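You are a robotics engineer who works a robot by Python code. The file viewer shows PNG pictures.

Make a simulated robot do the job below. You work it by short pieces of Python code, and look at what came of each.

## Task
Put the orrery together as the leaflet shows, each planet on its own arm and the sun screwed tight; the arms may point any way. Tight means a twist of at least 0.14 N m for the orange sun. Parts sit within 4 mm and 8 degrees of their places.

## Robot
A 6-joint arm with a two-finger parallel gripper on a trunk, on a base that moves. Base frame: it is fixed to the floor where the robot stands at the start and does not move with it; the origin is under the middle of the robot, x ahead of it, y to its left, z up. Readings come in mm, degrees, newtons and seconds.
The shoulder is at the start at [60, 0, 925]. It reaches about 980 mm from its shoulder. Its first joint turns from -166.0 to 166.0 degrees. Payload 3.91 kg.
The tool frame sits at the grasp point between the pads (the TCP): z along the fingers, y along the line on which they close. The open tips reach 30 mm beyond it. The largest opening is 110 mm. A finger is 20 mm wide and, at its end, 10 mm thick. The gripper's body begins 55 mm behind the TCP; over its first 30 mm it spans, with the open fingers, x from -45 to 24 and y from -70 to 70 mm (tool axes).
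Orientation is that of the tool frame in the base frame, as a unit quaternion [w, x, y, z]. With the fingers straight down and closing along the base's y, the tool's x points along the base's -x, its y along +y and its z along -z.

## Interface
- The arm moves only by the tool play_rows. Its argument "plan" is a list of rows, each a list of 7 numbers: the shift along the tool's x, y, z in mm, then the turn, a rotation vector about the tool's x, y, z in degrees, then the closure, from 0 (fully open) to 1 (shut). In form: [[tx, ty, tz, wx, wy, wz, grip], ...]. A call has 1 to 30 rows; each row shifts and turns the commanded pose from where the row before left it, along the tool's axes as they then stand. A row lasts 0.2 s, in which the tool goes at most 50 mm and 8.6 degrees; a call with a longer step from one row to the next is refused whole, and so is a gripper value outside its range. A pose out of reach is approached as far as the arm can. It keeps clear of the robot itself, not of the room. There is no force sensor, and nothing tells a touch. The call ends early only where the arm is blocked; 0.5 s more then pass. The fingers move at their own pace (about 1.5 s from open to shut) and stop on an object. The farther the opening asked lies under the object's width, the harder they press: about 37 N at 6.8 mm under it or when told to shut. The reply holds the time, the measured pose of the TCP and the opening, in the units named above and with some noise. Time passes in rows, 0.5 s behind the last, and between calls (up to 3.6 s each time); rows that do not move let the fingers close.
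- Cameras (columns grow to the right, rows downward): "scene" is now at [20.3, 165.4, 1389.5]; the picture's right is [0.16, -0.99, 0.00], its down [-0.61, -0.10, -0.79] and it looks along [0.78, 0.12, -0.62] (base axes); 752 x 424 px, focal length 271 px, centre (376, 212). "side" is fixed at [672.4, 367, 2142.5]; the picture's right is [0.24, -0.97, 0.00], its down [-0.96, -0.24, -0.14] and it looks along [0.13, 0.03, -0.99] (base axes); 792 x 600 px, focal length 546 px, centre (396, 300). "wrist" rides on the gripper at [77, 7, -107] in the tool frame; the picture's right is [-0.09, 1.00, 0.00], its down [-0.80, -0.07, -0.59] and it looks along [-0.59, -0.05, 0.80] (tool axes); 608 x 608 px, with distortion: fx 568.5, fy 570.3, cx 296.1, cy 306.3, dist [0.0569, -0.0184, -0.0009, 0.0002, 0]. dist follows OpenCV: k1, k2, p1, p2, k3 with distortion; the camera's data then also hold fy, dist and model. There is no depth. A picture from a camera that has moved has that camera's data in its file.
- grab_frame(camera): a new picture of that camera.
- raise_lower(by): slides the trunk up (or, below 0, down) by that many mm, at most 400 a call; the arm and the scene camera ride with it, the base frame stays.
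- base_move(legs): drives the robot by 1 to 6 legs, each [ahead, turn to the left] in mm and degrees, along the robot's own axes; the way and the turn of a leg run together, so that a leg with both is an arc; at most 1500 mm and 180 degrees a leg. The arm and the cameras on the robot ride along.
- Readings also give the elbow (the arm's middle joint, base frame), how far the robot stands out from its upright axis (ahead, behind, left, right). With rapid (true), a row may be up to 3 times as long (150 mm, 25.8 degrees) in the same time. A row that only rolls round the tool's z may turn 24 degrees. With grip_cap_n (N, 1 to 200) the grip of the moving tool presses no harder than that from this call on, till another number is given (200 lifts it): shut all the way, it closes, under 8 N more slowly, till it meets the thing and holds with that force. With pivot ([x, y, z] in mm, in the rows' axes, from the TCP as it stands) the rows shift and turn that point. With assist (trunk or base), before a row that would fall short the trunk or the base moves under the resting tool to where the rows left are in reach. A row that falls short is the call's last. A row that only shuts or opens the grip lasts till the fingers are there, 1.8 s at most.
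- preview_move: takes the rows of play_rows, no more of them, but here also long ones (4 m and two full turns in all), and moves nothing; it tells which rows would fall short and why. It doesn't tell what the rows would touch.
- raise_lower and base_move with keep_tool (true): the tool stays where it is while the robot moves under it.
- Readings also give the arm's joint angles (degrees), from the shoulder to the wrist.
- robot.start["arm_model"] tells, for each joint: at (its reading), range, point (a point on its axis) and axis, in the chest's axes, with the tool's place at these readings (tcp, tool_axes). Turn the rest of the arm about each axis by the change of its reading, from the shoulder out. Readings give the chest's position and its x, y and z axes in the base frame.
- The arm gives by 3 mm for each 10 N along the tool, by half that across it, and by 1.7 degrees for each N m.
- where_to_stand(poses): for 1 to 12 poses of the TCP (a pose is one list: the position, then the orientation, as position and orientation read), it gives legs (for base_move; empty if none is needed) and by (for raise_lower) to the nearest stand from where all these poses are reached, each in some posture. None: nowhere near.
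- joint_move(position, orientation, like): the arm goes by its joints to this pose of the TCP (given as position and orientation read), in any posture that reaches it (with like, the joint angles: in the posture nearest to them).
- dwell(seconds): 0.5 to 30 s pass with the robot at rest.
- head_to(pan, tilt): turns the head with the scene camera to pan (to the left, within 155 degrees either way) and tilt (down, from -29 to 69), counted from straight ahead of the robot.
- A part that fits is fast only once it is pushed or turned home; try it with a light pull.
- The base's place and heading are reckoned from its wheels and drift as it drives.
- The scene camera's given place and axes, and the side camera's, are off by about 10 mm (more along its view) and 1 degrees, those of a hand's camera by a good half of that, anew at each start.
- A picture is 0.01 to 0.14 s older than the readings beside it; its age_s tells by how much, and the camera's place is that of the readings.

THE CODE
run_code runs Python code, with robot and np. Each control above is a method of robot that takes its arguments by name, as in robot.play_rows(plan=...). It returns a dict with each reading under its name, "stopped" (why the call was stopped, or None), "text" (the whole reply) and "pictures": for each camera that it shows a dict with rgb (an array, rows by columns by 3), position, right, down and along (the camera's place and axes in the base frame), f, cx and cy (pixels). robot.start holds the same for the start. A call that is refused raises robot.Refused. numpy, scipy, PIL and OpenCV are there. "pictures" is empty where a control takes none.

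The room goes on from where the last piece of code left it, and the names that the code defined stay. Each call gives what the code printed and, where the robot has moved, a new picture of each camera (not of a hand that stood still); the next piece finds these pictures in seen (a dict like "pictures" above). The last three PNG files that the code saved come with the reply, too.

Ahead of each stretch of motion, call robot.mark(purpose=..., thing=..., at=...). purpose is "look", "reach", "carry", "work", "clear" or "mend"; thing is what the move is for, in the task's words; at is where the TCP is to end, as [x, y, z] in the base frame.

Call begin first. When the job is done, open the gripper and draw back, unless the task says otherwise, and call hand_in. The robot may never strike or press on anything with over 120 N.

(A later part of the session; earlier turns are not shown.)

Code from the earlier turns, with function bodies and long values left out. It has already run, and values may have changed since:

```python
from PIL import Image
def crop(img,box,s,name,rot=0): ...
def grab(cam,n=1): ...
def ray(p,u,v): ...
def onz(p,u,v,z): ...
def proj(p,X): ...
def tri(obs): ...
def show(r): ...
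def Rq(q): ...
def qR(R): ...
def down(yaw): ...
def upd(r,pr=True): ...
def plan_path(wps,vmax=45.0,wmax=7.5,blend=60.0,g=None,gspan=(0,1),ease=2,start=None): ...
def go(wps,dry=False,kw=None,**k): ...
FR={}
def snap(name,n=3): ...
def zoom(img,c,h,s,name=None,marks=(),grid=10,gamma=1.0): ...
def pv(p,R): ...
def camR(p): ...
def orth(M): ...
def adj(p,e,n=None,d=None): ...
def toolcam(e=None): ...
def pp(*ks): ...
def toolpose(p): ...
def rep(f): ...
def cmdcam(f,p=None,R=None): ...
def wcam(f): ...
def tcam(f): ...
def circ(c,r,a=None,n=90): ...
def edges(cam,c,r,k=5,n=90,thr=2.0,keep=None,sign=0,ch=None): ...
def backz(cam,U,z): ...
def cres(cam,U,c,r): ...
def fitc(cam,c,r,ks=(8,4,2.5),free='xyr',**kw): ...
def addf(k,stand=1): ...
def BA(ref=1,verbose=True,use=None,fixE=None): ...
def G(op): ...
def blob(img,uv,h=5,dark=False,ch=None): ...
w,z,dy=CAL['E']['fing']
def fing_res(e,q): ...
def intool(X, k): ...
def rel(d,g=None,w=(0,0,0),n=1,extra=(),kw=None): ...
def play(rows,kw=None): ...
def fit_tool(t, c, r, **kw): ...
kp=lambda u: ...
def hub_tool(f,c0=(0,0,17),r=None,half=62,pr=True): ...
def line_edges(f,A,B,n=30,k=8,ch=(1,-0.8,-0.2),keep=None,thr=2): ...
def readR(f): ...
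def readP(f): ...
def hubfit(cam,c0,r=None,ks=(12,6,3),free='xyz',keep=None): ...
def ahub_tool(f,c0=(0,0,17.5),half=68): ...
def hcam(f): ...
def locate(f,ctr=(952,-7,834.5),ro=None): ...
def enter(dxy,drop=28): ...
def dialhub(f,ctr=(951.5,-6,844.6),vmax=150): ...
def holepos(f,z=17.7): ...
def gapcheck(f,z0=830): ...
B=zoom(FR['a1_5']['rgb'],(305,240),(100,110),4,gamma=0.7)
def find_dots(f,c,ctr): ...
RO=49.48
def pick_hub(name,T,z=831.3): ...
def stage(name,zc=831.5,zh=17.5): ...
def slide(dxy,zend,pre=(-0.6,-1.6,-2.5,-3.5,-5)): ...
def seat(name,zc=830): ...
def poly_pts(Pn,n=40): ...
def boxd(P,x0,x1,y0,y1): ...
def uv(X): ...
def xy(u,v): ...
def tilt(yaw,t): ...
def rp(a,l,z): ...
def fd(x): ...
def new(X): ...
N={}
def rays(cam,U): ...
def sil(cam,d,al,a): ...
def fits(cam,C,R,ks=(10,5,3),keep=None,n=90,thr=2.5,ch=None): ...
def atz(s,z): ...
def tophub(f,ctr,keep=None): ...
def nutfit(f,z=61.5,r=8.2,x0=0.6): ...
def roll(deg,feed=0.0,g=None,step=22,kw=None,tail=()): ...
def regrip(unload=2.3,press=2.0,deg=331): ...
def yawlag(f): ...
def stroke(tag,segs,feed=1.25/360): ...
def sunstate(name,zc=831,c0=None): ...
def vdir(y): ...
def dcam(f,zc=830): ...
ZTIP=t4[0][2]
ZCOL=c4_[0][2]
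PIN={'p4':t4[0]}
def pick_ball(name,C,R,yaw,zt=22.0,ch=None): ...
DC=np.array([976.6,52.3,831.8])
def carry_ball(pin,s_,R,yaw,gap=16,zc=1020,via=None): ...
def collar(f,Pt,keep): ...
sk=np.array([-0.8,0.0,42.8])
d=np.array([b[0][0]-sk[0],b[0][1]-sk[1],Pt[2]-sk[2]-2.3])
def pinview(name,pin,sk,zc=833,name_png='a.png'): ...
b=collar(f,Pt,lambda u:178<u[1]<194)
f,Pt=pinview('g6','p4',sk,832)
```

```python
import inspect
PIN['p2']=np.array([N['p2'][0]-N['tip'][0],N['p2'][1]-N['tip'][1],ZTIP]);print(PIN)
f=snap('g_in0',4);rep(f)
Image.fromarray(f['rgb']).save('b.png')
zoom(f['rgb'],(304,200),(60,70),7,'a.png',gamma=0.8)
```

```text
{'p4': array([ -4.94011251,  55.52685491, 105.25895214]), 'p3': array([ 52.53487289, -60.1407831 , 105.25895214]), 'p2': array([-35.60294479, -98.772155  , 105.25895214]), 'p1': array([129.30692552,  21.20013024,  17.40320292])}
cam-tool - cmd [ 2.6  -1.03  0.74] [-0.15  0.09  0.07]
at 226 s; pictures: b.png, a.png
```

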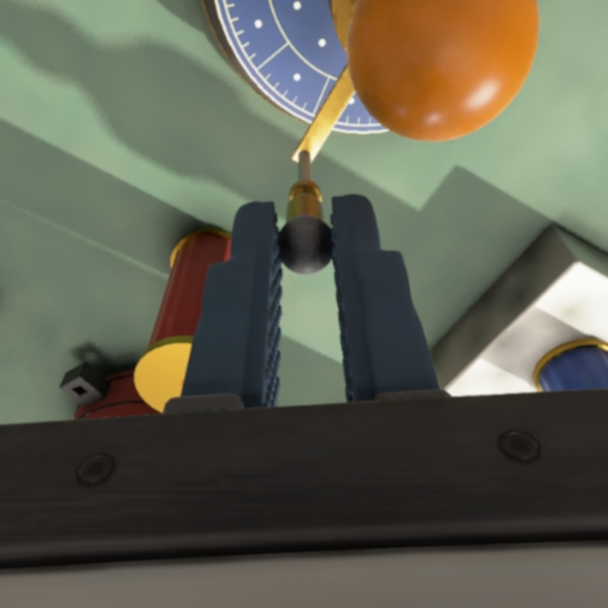

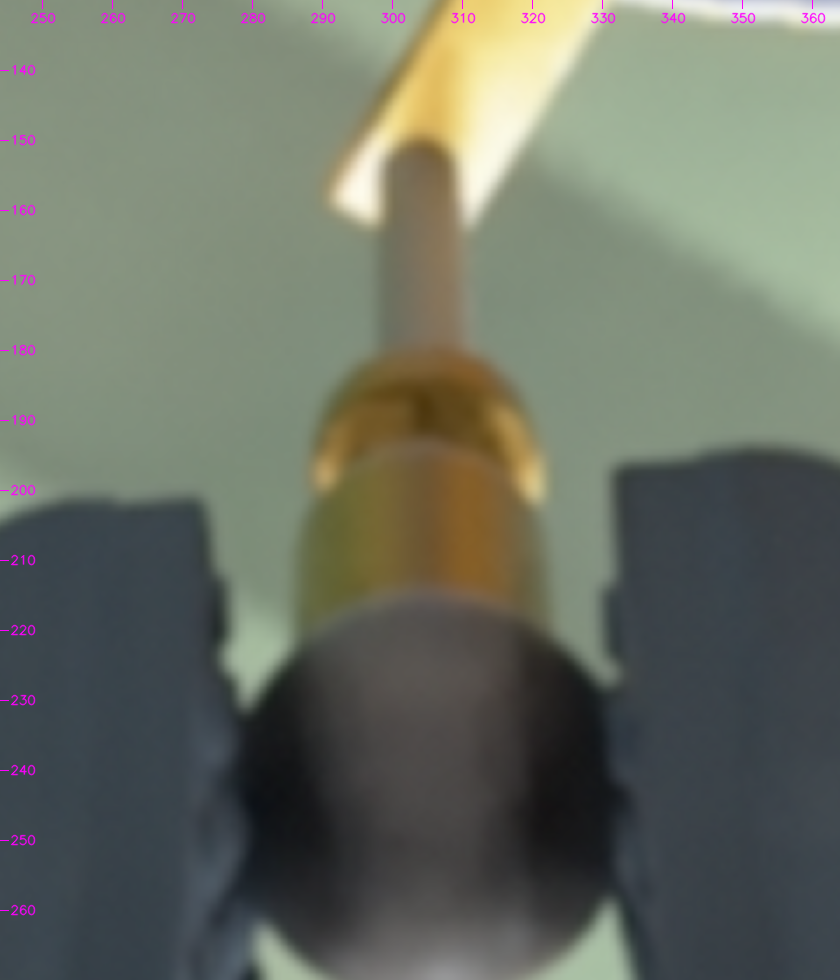

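```python
robot.mark(purpose='work',thing='grey planet',at=[971.8,107.4,966.7])
r=rel([0,0,9.5],n=4)
f,Pt=pinview('g_in1','p4',sk)
print(r['opening'])
```

```text
t 227.0 pos [971.7, 107.7, 968.4] rpy [ 2.600e-01 -1.000e-02  1.301e+02] open 13.9 J [-21.0, 16.1, 0.0, 107.8, 0.0, 55.9, 78.9] stop None trunk [-399.0, 211.0] base [1444.7, 345.6, -171.7]
  cmd [971.8 107.4 966.7] err [-0.1  0.3  1.7] [-0.16  0.2   0.1 ]
cam-tool - cmd [ 0.48 -1.07  2.32] [-0.12  0.17  0.05]
dots 2 centre [977.26  51.54 830.18] ang -2.3 ro 50.84 rms 0.0
no dial
tip (by sun) in tool [ 0.37  0.2  32.32] (52, 57, 0.28)
tip (by dial) in tool [-0.43 -0.3  29.61] world [971.66 107.83 937.06]
13.9
at 227 s; pictures: scene, wrist, side, a.png
```

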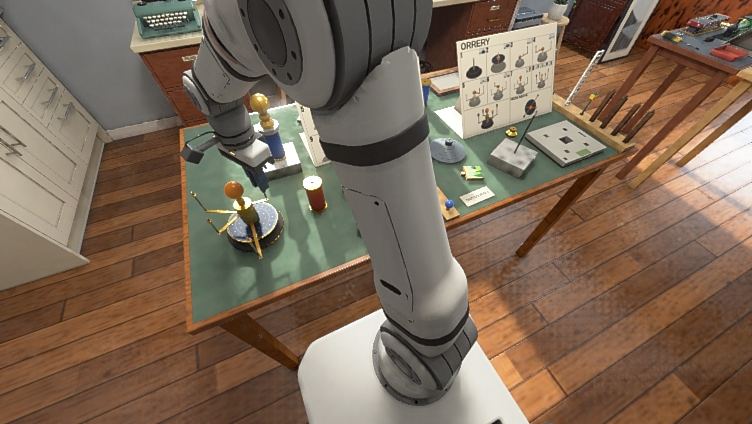

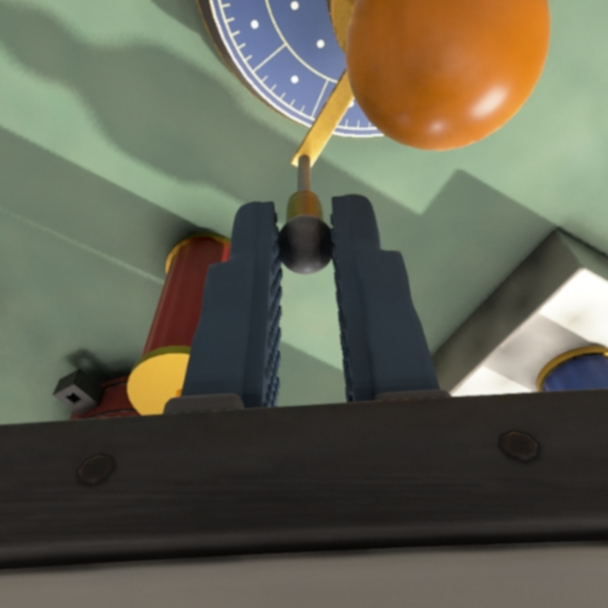

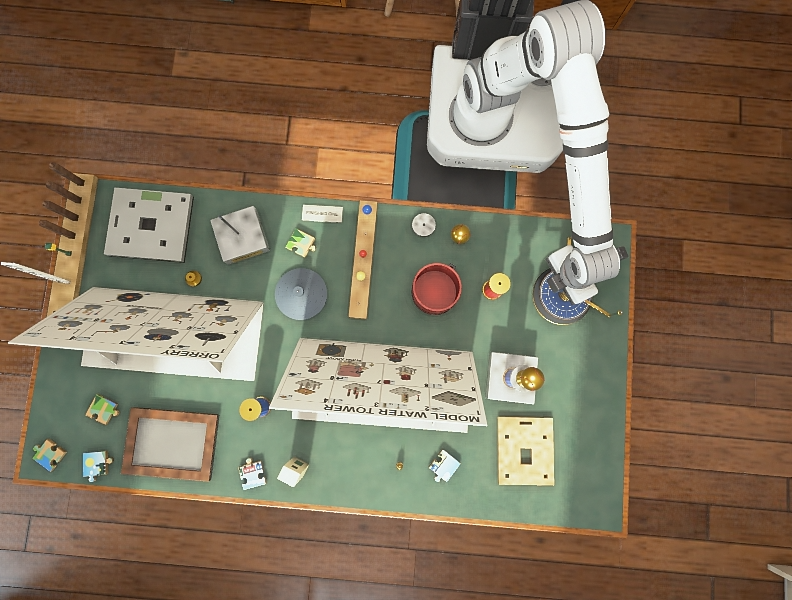

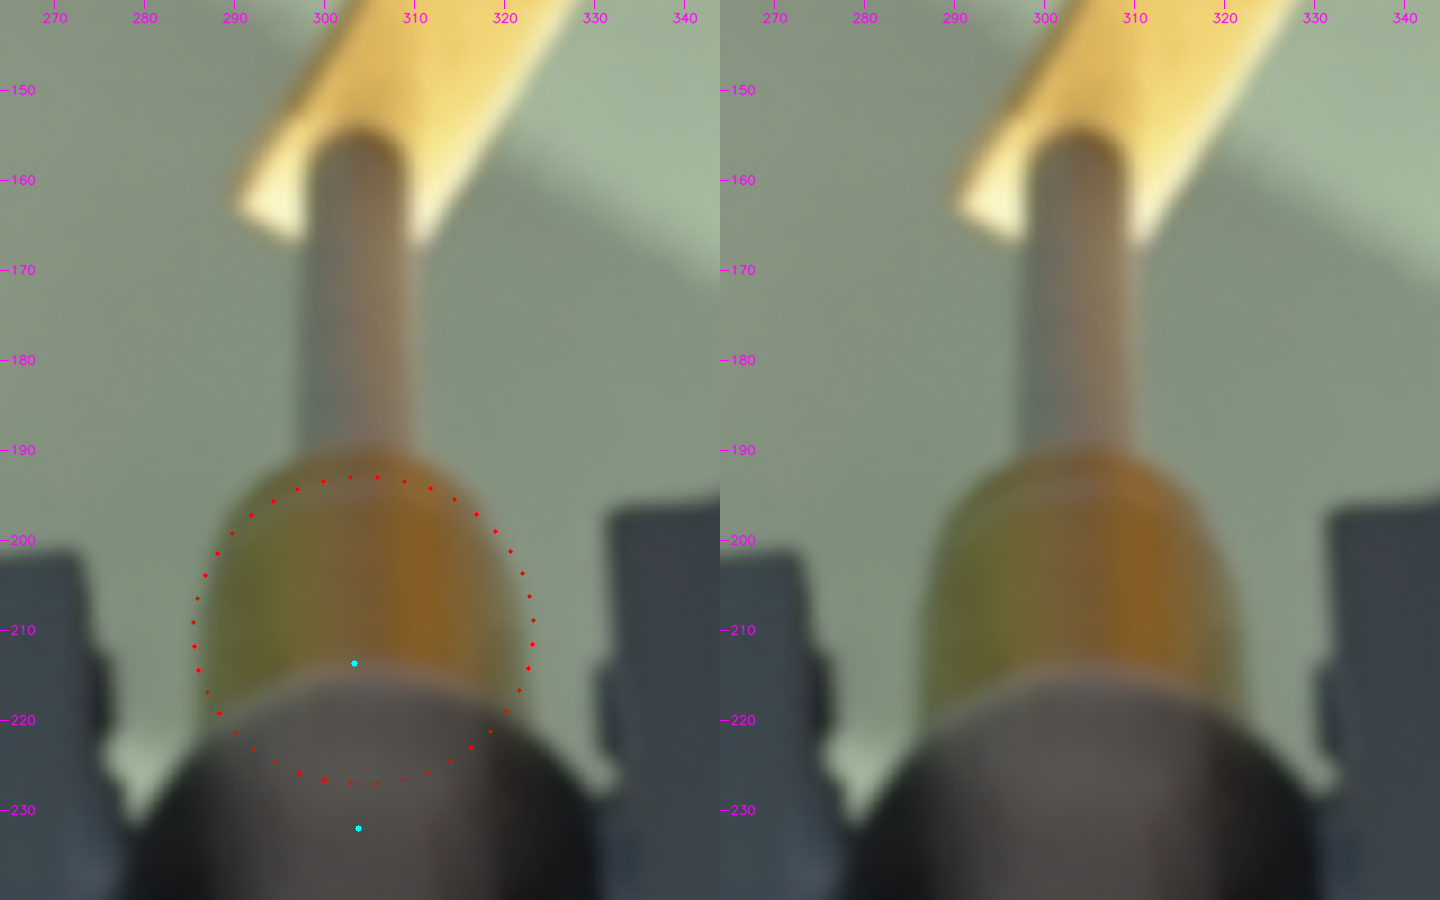

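```python
robot.mark(purpose='work',thing='grey planet',at=[971.8,107.4,965.2])
r=rel([0,0,1.5],n=1)
f1=snap('g_pr',4);rep(f1)
robot.mark(purpose='work',thing='grey planet',at=[971.8,107.4,970.2])
r=rel([0,0,-5.0],n=2)
f2=snap('g_pull',4);rep(f2)
A=[zoom(FR[n]['rgb'],(304,190),(30,50),8,gamma=0.8) for n in('g_in1','g_pr','g_pull')]
Image.fromarray(np.hstack(A)).save('a.png')
for n in('g_in1','g_pr','g_pull'):
    f=FR[n];s=fits(tcam(f),[ -10,35,20],20.1,ks=(25,10,4,3)) if 0 else fits(hcam(f),DC+[0,0,117.9],20.1,ks=(14,6,3))
    print(n,readR(f).inv().apply(s['C']-f['cp']).round(2),s['q'])
```

```text
t 227.4 pos [971.6, 107.8, 968.3] rpy [  0.2   -0.16 130.2 ] open 13.9 J [-21.0, 16.2, 0.0, 107.8, -0.1, 55.9, 78.9] stop None trunk [-399.0, 211.0] base [1444.7, 345.6, -171.7]
  cmd [971.8 107.4 965.2] err [-0.2  0.4  3.1] [-0.01  0.26  0.2 ]
cam-tool - cmd [ 0.36 -1.1   3.78] [-0.08  0.18  0.05]
t 228.3 pos [971.6, 108.1, 968.5] rpy [ 5.000e-02 -1.000e-01  1.302e+02] open 13.9 J [-21.1, 15.9, 0.0, 107.8, 0.0, 56.2, 79.0] stop None trunk [-399.0, 211.0] base [1444.7, 345.6, -171.7]
  cmd [971.8 107.4 970.2] err [-0.2  0.7 -1.7] [0.05 0.1  0.2 ]
cam-tool - cmd [ 1.22 -1.41 -0.12] [-0.12  0.11  0.1 ]
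g_in1 [46.04 32.22 19.8 ] (52, 57, 0.28)
g_pr [46.11 32.32 19.68] (52, 56, 0.33)
g_pull [44.45 32.66 21.11] (55, 59, 0.28)
at 228 s; pictures: scene, wrist, side, a.png
```

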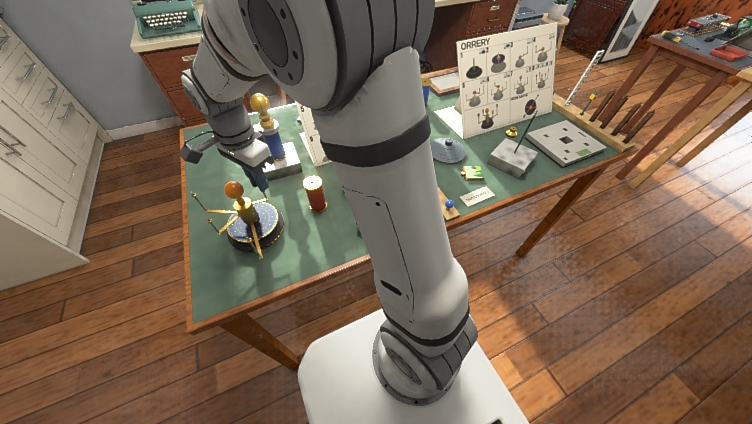

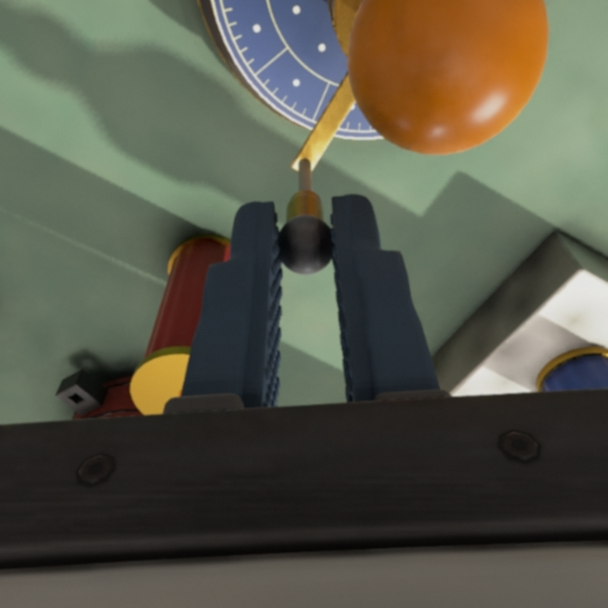

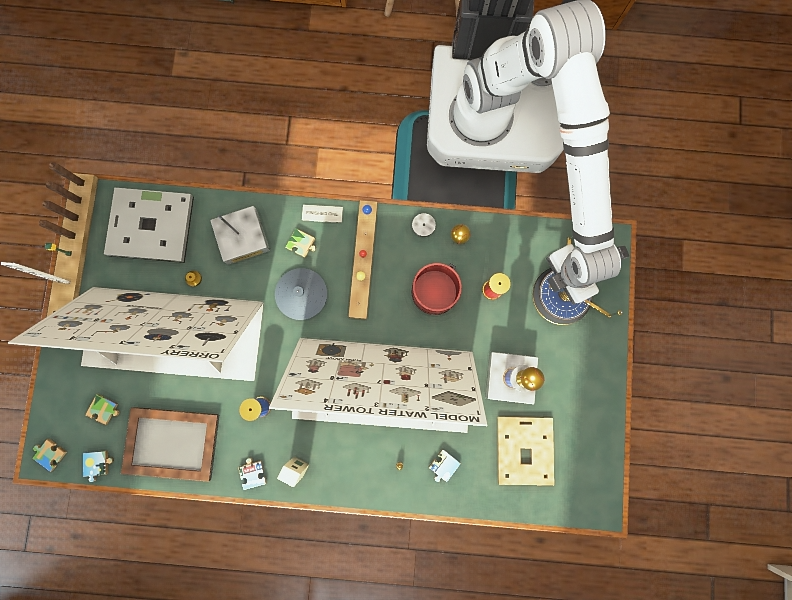

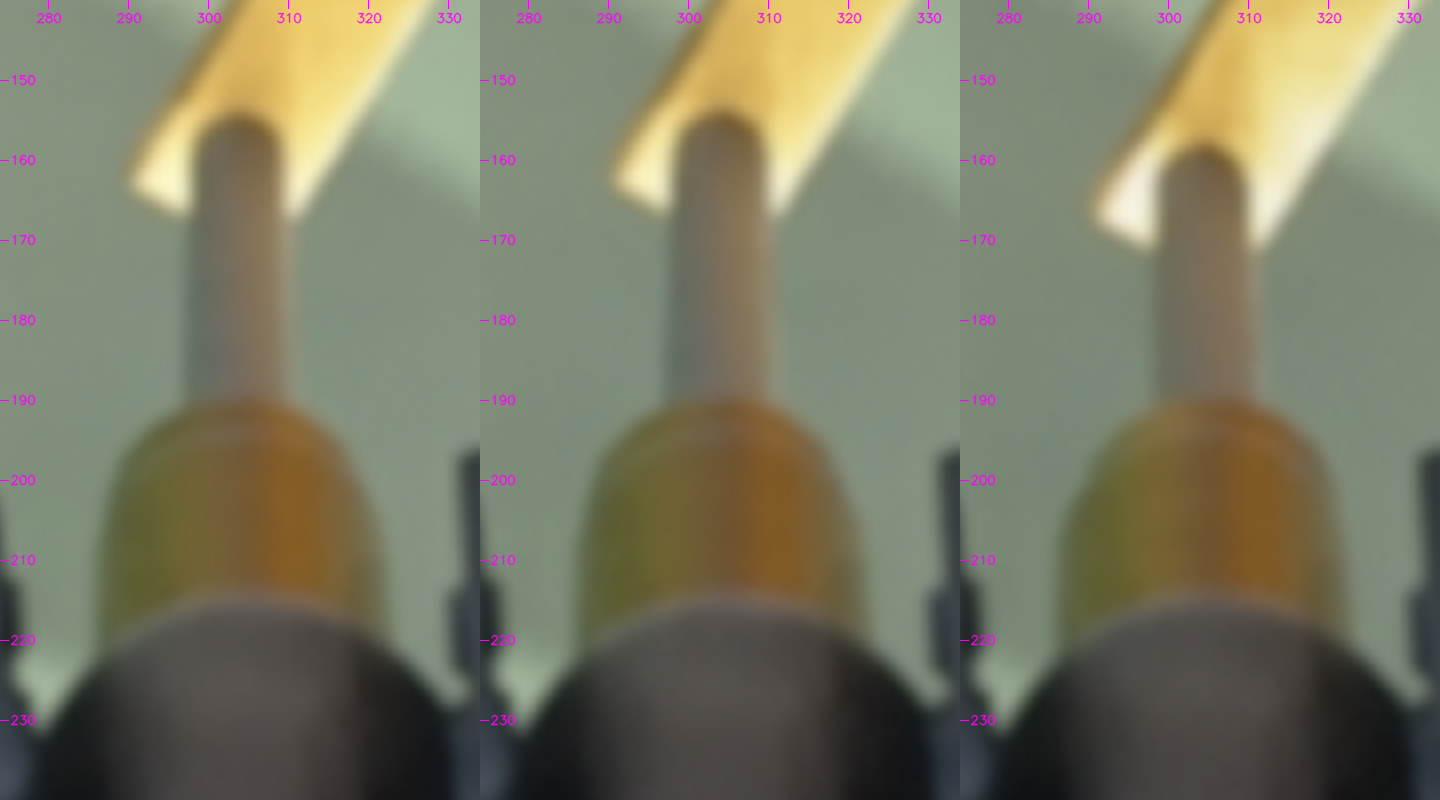

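```python
robot.mark(purpose='clear',thing='grey planet',at=[971.8,107.4,1005])
r=play([[0,0,1.7,0,0,0,1.0],[0,0,0,0,0,0,G(32)]])
yaw=150
Cy=N['yel']+[2,0,4]
pre=Cy+[0,0,64]-30*vdir(yaw)
robot.mark(purpose='reach',thing='yellow planet',at=[float(x) for x in (Cy+[0,0,22]).round(1)])
r=go([([971.8,107.4,1015],None),([pre[0]+5,pre[1]-110,985],down(yaw)),(pre,down(yaw))],blend=[28,80],vmax=42,wmax=7.5,g=G(42),gspan=(0.2,0.6))
f=snap('y0',4);rep(f)
s=fits(hcam(f),Cy,11,ks=(20,10,5,3));print(s['C'].round(2),s['q'])
zoom(f['rgb'],proj(hcam(f),Cy)[0],(80,80),5,'a.png',marks=[s['U']])
```

```text
t 229.0 pos [972.7, 106.8, 969.1] rpy [ 5.000e-02 -1.000e-01  1.302e+02] open 31.7 J [-21.0, 16.1, 0.0, 107.9, 0.1, 55.9, 78.9] stop None trunk [-399.0, 211.0] base [1444.7, 345.6, -171.7]
  cmd [971.8 107.4 968.5] err [ 0.9 -0.6  0.6] [0.05 0.1  0.2 ]
t 232.2 pos [940.5, 531.0, 901.1] rpy [  0.16   0.28 149.98] open 41.9 J [31.5, 23.0, 0.0, 109.8, 0.3, 47.6, 6.4] stop None trunk [-399.0, 211.0] base [1444.8, 345.6, -171.7]
  rows 14 cmd [940.8 530.1 901.4] err [-0.3  0.9 -0.3] [-0.28 -0.16 -0.02]
cam-tool - cmd [-0.84  0.91 -1.35] [-0.38 -0.28 -0.05]
[914.23 542.92 836.77] (83, 88, 0.38)
at 232 s; pictures: scene, wrist, side, a.png
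```

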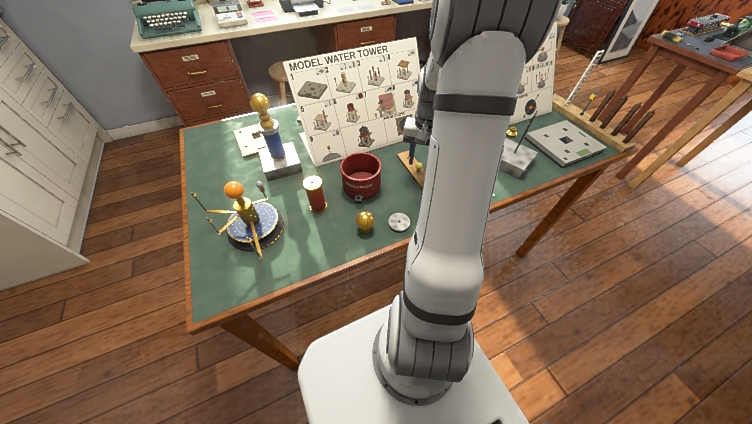

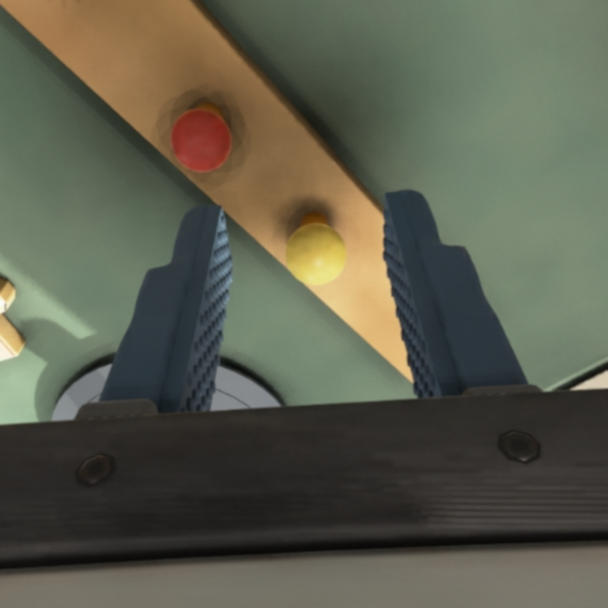

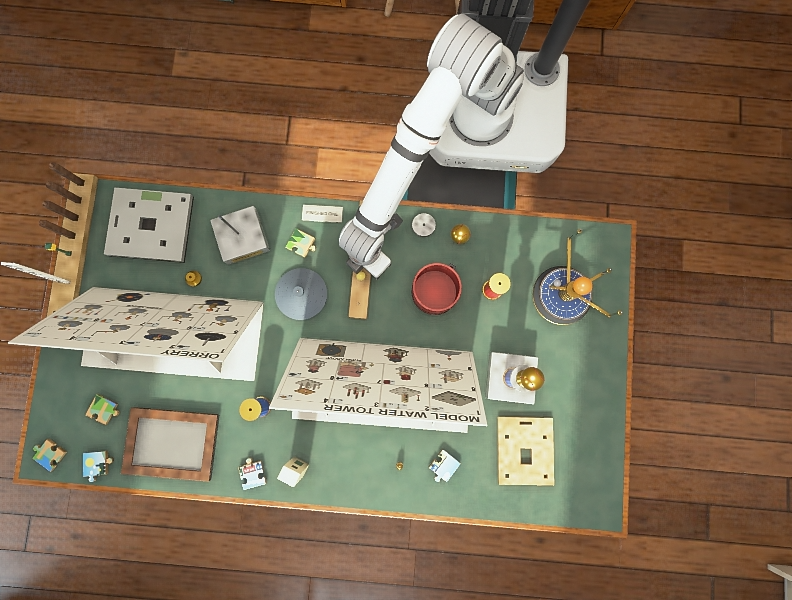

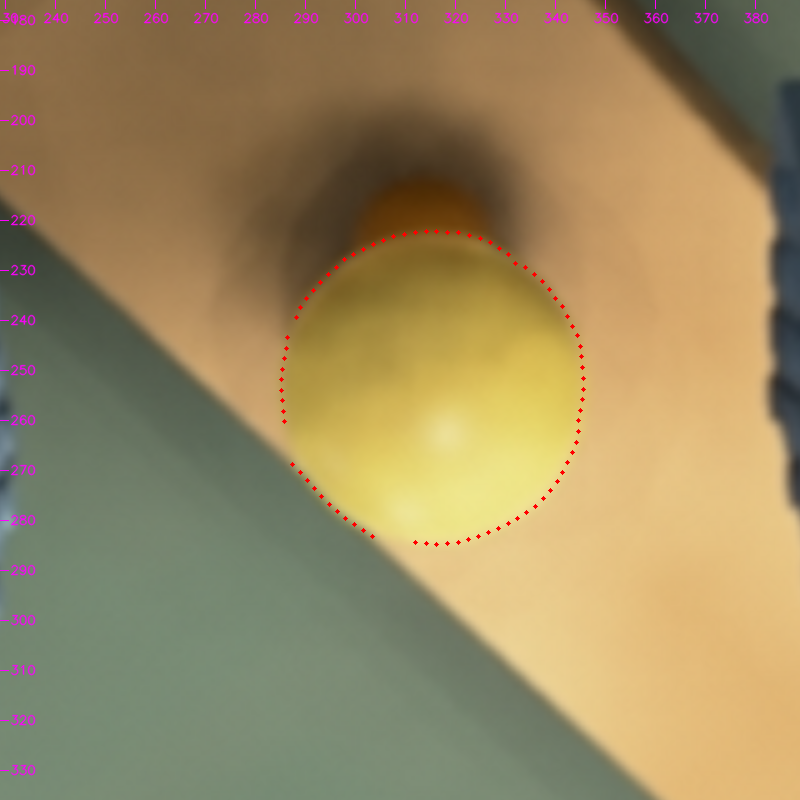

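```python
Cy=s['C'].copy()
for R_ in (9,9.5,10):
    sr=fits(hcam(FR['y0']),N['red']+[1.5,-2,3.5],R_,ks=(20,10,5,3));print('red',R_,sr['C'].round(2),sr['q'])
robot.mark(purpose='reach',thing='yellow planet',at=[float(x) for x in (Cy+[0,0,22]).round(1)])
sy=pick_ball('y',Cy,11,yaw,zt=22.0,ch=None)
```

```text
red 9 [970.88 546.14 845.31] (66, 90, 0.33)
red 9.5 [968.88 549.39 836.14] (66, 90, 0.33)
red 10 [966.87 552.65 826.98] (66, 90, 0.33)
t 233.4 pos [913.1, 540.0, 855.7] rpy [  0.16   0.28 149.98] open 41.9 J [31.2, 30.1, 0.0, 106.0, 0.2, 44.2, 6.7] stop None trunk [-399.0, 211.0] base [1444.8, 345.6, -171.7]
  rows 4 cmd [914.2 542.9 858.8] err [-1.1 -2.9 -3.1] [-0.28 -0.16 -0.02]
ball in tool [-0.77 -3.02 20.63] (59, 90, 0.18)
t 234.3 pos [914.1, 543.8, 857.0] rpy [ 3.0000e-02 -1.1000e-01  1.4998e+02] open 20.0 J [31.6, 30.0, 0.0, 106.0, 0.2, 44.0, 6.3] stop None trunk [-399.0, 211.0] base [1444.7, 345.6, -171.7]
  cmd [915.1 545.9 858.8] err [-1.  -2.1 -1.8] [ 0.03  0.11 -0.02]
held [-6.500e-01  1.000e-02  2.378e+01] (40, 60, 0.26)
at 234 s; pictures: scene, wrist, side, a.png
```

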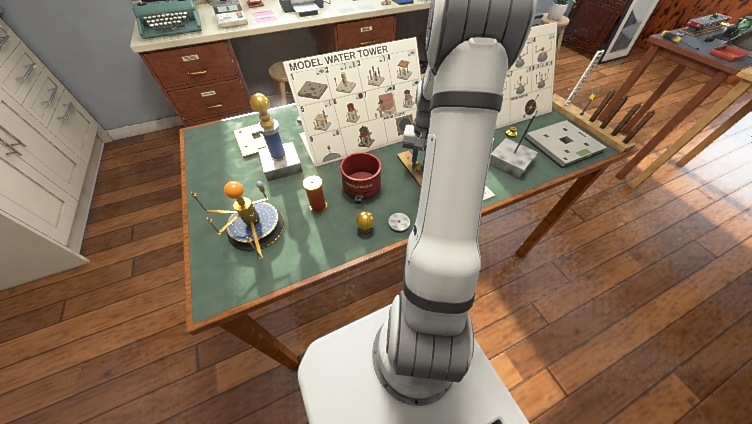

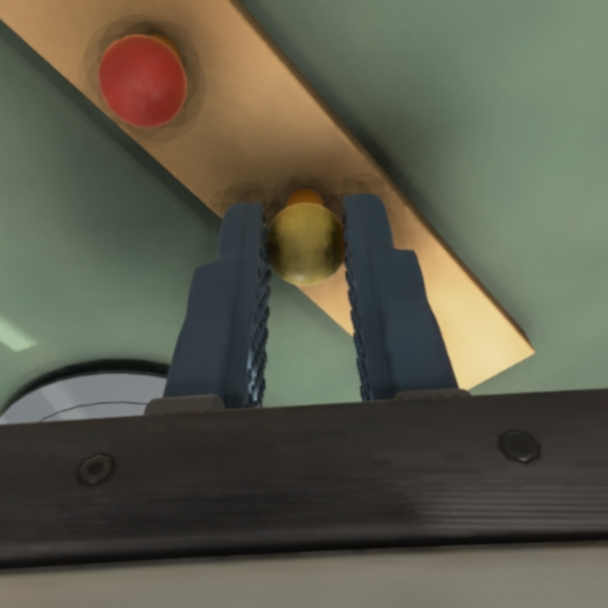

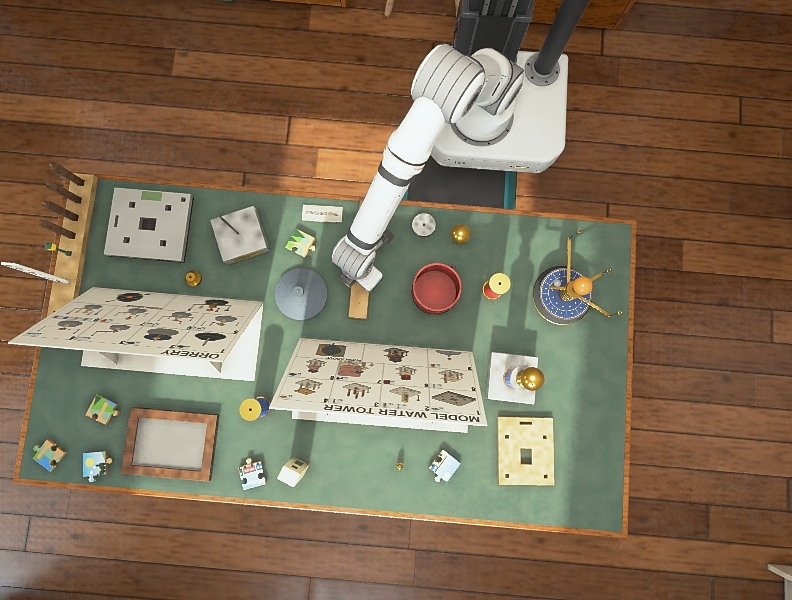

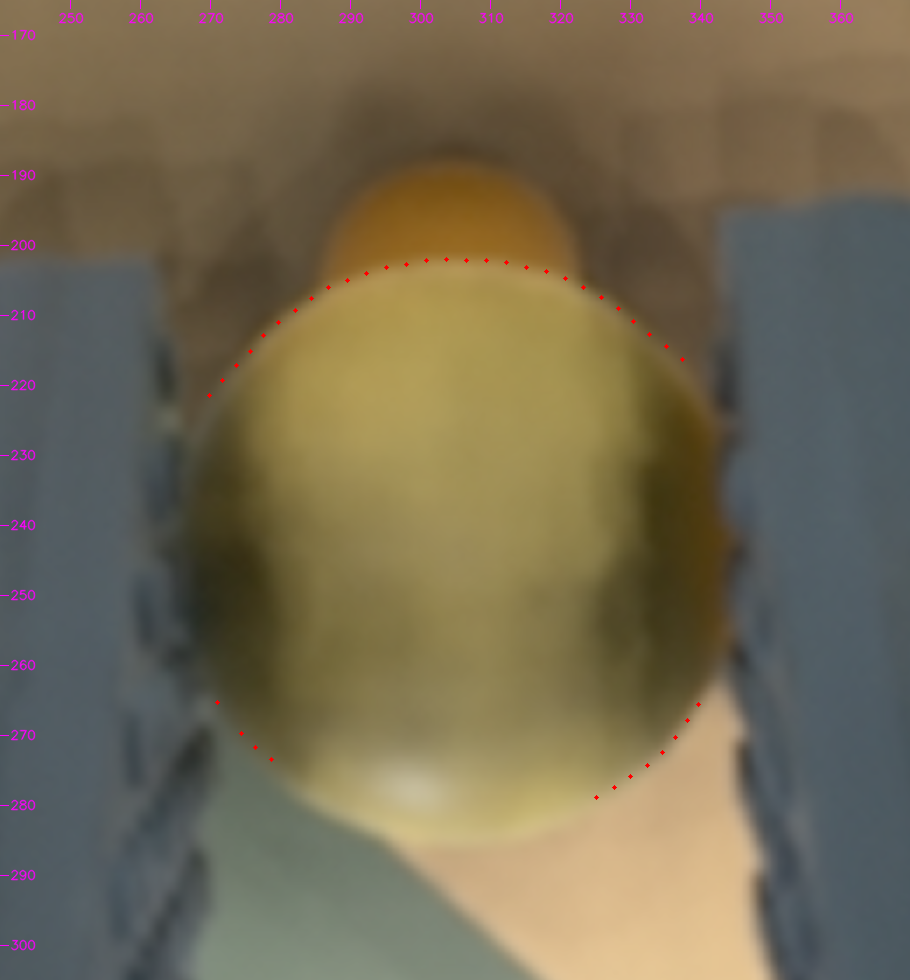

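```python
yaw=205
robot.mark(purpose='carry',thing='yellow planet',at=[1029.1,-7.8,972.5])
r=carry_ball('p3',sy,11,yaw,gap=14,zc=1036)
sk=np.array([sy['C'][0],0,sy['C'][2]+22.3])
f,Pt=pinview('y3','p3',sk)
```

```text
t 238.9 pos [1031.4, -6.4, 995.8] rpy [-7.0000e-02 -3.4000e-01 -1.5482e+02] open 19.9 J [-36.1, 17.1, 0.0, 101.6, -0.1, 61.1, 18.9] stop None trunk [-399.0, 211.0] base [1444.8, 345.6, -171.7]
  rows 21 cmd [1029.7   -7.6  997.1] err [ 1.7  1.2 -1.3] [-0.07  0.34  0.18]
cam-tool - cmd [ 0.9  -0.75 -1.  ] [-0.09  0.23  0.19]
dots 10 centre [975.15  53.39 833.01] ang -2.5 ro 50.84 rms 0.75
tip (by sun) in tool [-1.25 -1.21 58.72] (82, 88, 0.25)
tip (by dial) in tool [-1.2  -1.56 58.88] world [1027.68   -6.75  938.27]
at 239 s; pictures: scene, wrist, side, a.png
```

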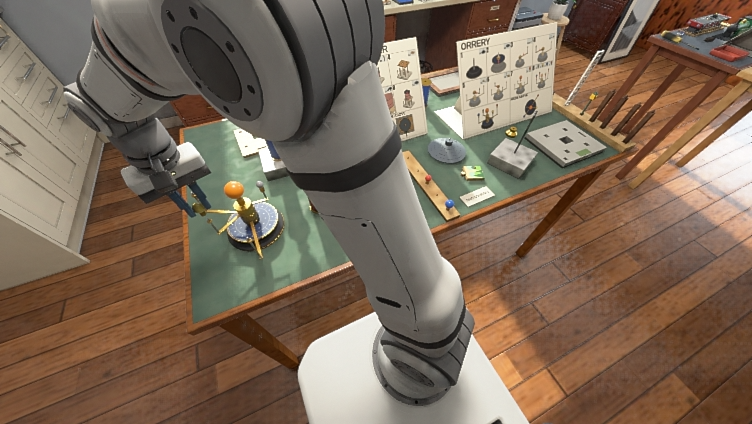

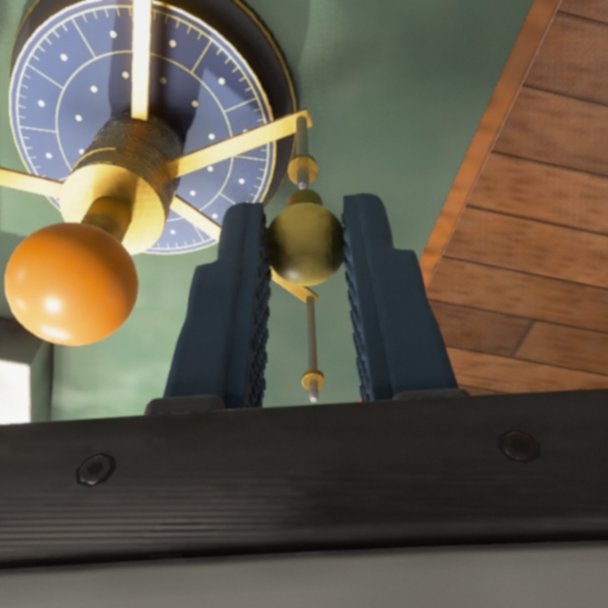

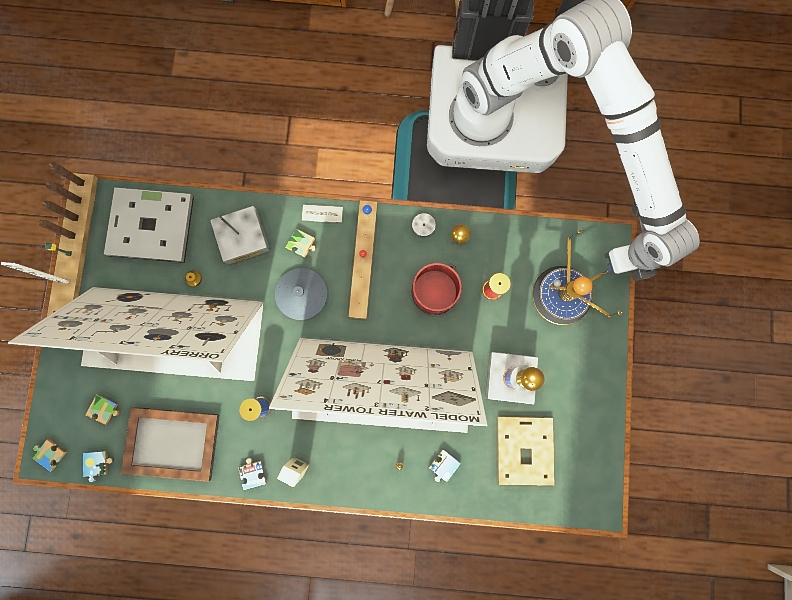

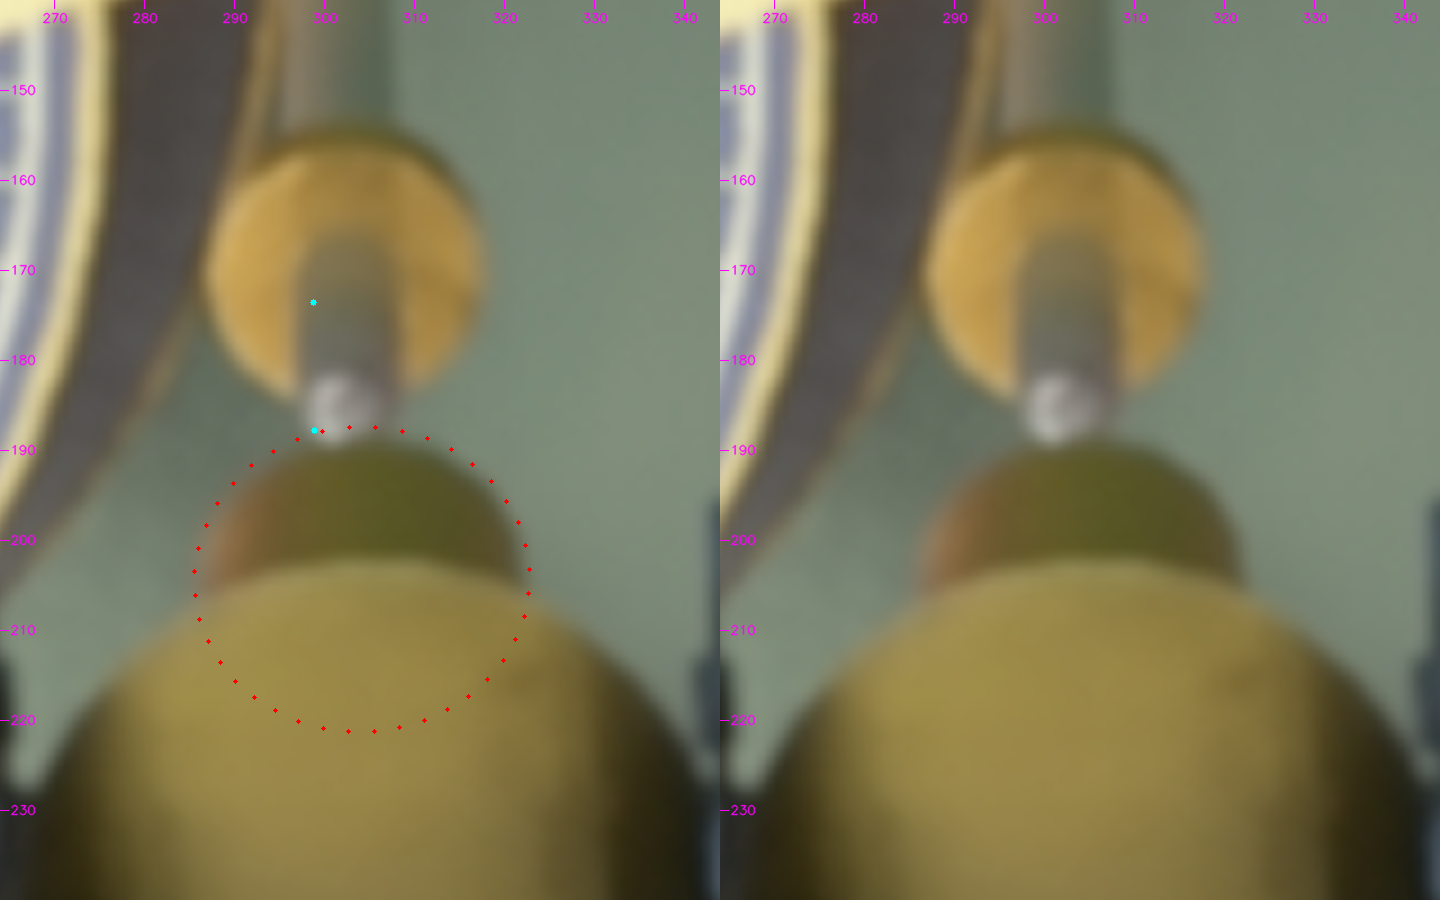

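```python
f=FR['y3'];t=tcam(f)
b=collar(f,Pt+[1,1,0],lambda u:not(abs(u[0]-302.5)<7 and u[1]>172))
s2=fits(t,sy['C'],11,ks=(6,4,3),keep=lambda u:abs(u[0]-305)<34);print('ball',s2['C'].round(2),s2['q'])
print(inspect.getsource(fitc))
so=fitc(t,sk,5.4,ks=(3,2),free='xy',ch=[-.3,1,1],sign=1,keep=lambda u:u[1]<203,n=72,thr=2);print('socket',so[0].round(2),so[3])
# p2 collar
x,U,c=locate(f,(DC[0],DC[1]+1,833),ro=RO)
w=onz(c,np.array([[313.3,379.]]),x[2]+ZCOL);print('p2 rough',(w-x[:3]).round(2))
A=zoom(f['rgb'],(304,200),(50,60),7,gamma=0.8,marks=[proj(t,circ(b[0],5.0,n=40)),s2['U'],proj(t,circ(so[0],5.4,n=40))])
B=zoom(f['rgb'],(313,360),(40,60),7,gamma=0.8)
Image.fromarray(np.hstack([A,B])).save('a.png')
```

```text
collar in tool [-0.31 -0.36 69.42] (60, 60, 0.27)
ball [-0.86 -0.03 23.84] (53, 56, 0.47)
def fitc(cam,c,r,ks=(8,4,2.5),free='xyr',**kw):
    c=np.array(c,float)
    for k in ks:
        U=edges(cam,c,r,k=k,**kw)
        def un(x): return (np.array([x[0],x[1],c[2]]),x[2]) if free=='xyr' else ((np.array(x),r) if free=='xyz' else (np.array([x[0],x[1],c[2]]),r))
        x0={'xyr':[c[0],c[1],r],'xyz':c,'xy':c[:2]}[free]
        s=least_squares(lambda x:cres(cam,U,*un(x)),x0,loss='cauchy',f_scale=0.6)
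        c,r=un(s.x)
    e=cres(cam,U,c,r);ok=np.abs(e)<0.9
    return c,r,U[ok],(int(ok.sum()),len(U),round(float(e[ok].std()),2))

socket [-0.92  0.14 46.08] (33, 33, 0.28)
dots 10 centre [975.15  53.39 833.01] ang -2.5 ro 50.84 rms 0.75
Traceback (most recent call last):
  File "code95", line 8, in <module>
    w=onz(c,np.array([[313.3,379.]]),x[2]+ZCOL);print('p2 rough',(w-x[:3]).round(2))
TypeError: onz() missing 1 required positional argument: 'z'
at 239 s; pictures: none, as the robot has not moved
```

```python
w=onz(c,313.3,379.,x[2]+ZCOL);print('p2 rough',(w-x[:3]).round(2))
b2=fitc(c,w,5.0,ks=(3,2),free='xy',ch=[1,.5,-.3],sign=-1,keep=lambda u:not(abs(u[0]-314)<6 and u[1]>380),n=72,thr=3);print((b2[0]-x[:3]).round(2),b2[3], np.linalg.norm((b2[0]-x[:3])[:2]))
A=zoom(f['rgb'],(304,200),(50,60),7,gamma=0.8,marks=[proj(t,circ(b[0],5.0,n=40)),s2['U'],proj(t,circ(so[0],5.4,n=40))])
B=zoom(f['rgb'],(313,360),(40,60),7,gamma=0.8,marks=[b2[2]])
Image.fromarray(np.hstack([A,B])).save('a.png')
```

```text
p2 rough [-35.15 -99.72  94.71]
[-36.58 -99.77  94.71] (56, 59, 0.29) 106.26241629654022
at 239 s; pictures: a.png
```

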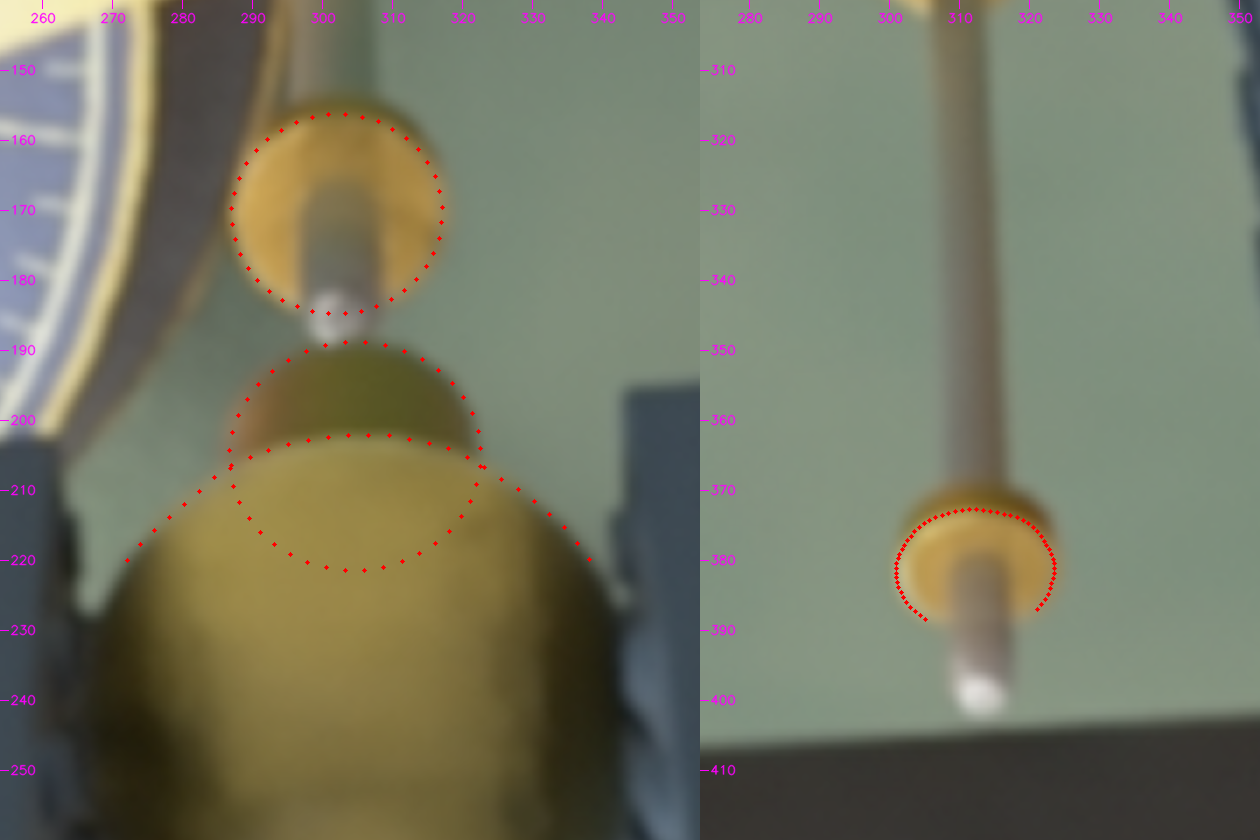

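```python
PIN['p2']=np.array([-36.0,-99.5,ZTIP])
sk=np.array([-0.9,0.08,46.1])
d=np.array([b[0][0]-sk[0],b[0][1]-sk[1],58.85-46.1-2.5])
r=rel(d,n=2)
f,Pt=pinview('y4','p3',sk)
Pt2=np.array([sk[0],sk[1],Pt[2]])
b=collar(f,Pt2,lambda u:u[1]<188)
t=tcam(f)
A=zoom(f['rgb'],(304,190),(40,50),9,gamma=0.8,marks=[b[2],proj(t,circ([sk[0],sk[1],b[0][2]],5.0,n=16))]);B=zoom(f['rgb'],(304,190),(40,50),9,gamma=0.8)
Image.fromarray(np.hstack([A,B])).save('a.png')
```

```text
t 239.6 pos [1030.9, -5.0, 986.2] rpy [-7.0000e-02 -3.4000e-01 -1.5482e+02] open 19.9 J [-36.0, 17.6, 0.0, 102.5, -0.1, 59.8, 18.8] stop None trunk [-399.0, 211.0] base [1444.7, 345.6, -171.7]
  cmd [1030.1   -6.9  986.9] err [ 0.8  1.9 -0.7] [-0.07  0.34  0.18]
cam-tool - cmd [ 0.   -1.07  0.35] [0.   0.11 0.22]
dots 10 centre [975.59  53.25 831.87] ang -2.4 ro 50.84 rms 0.87
tip (by sun) in tool [-1.73 -0.52 49.63] (67, 75, 0.24)
tip (by dial) in tool [-1.57 -0.79 49.77] world [1028.13   -6.89  937.13]
collar in tool [-0.74  0.27 60.31] (42, 43, 0.25)
at 240 s; pictures: scene, wrist, side, a.png
```

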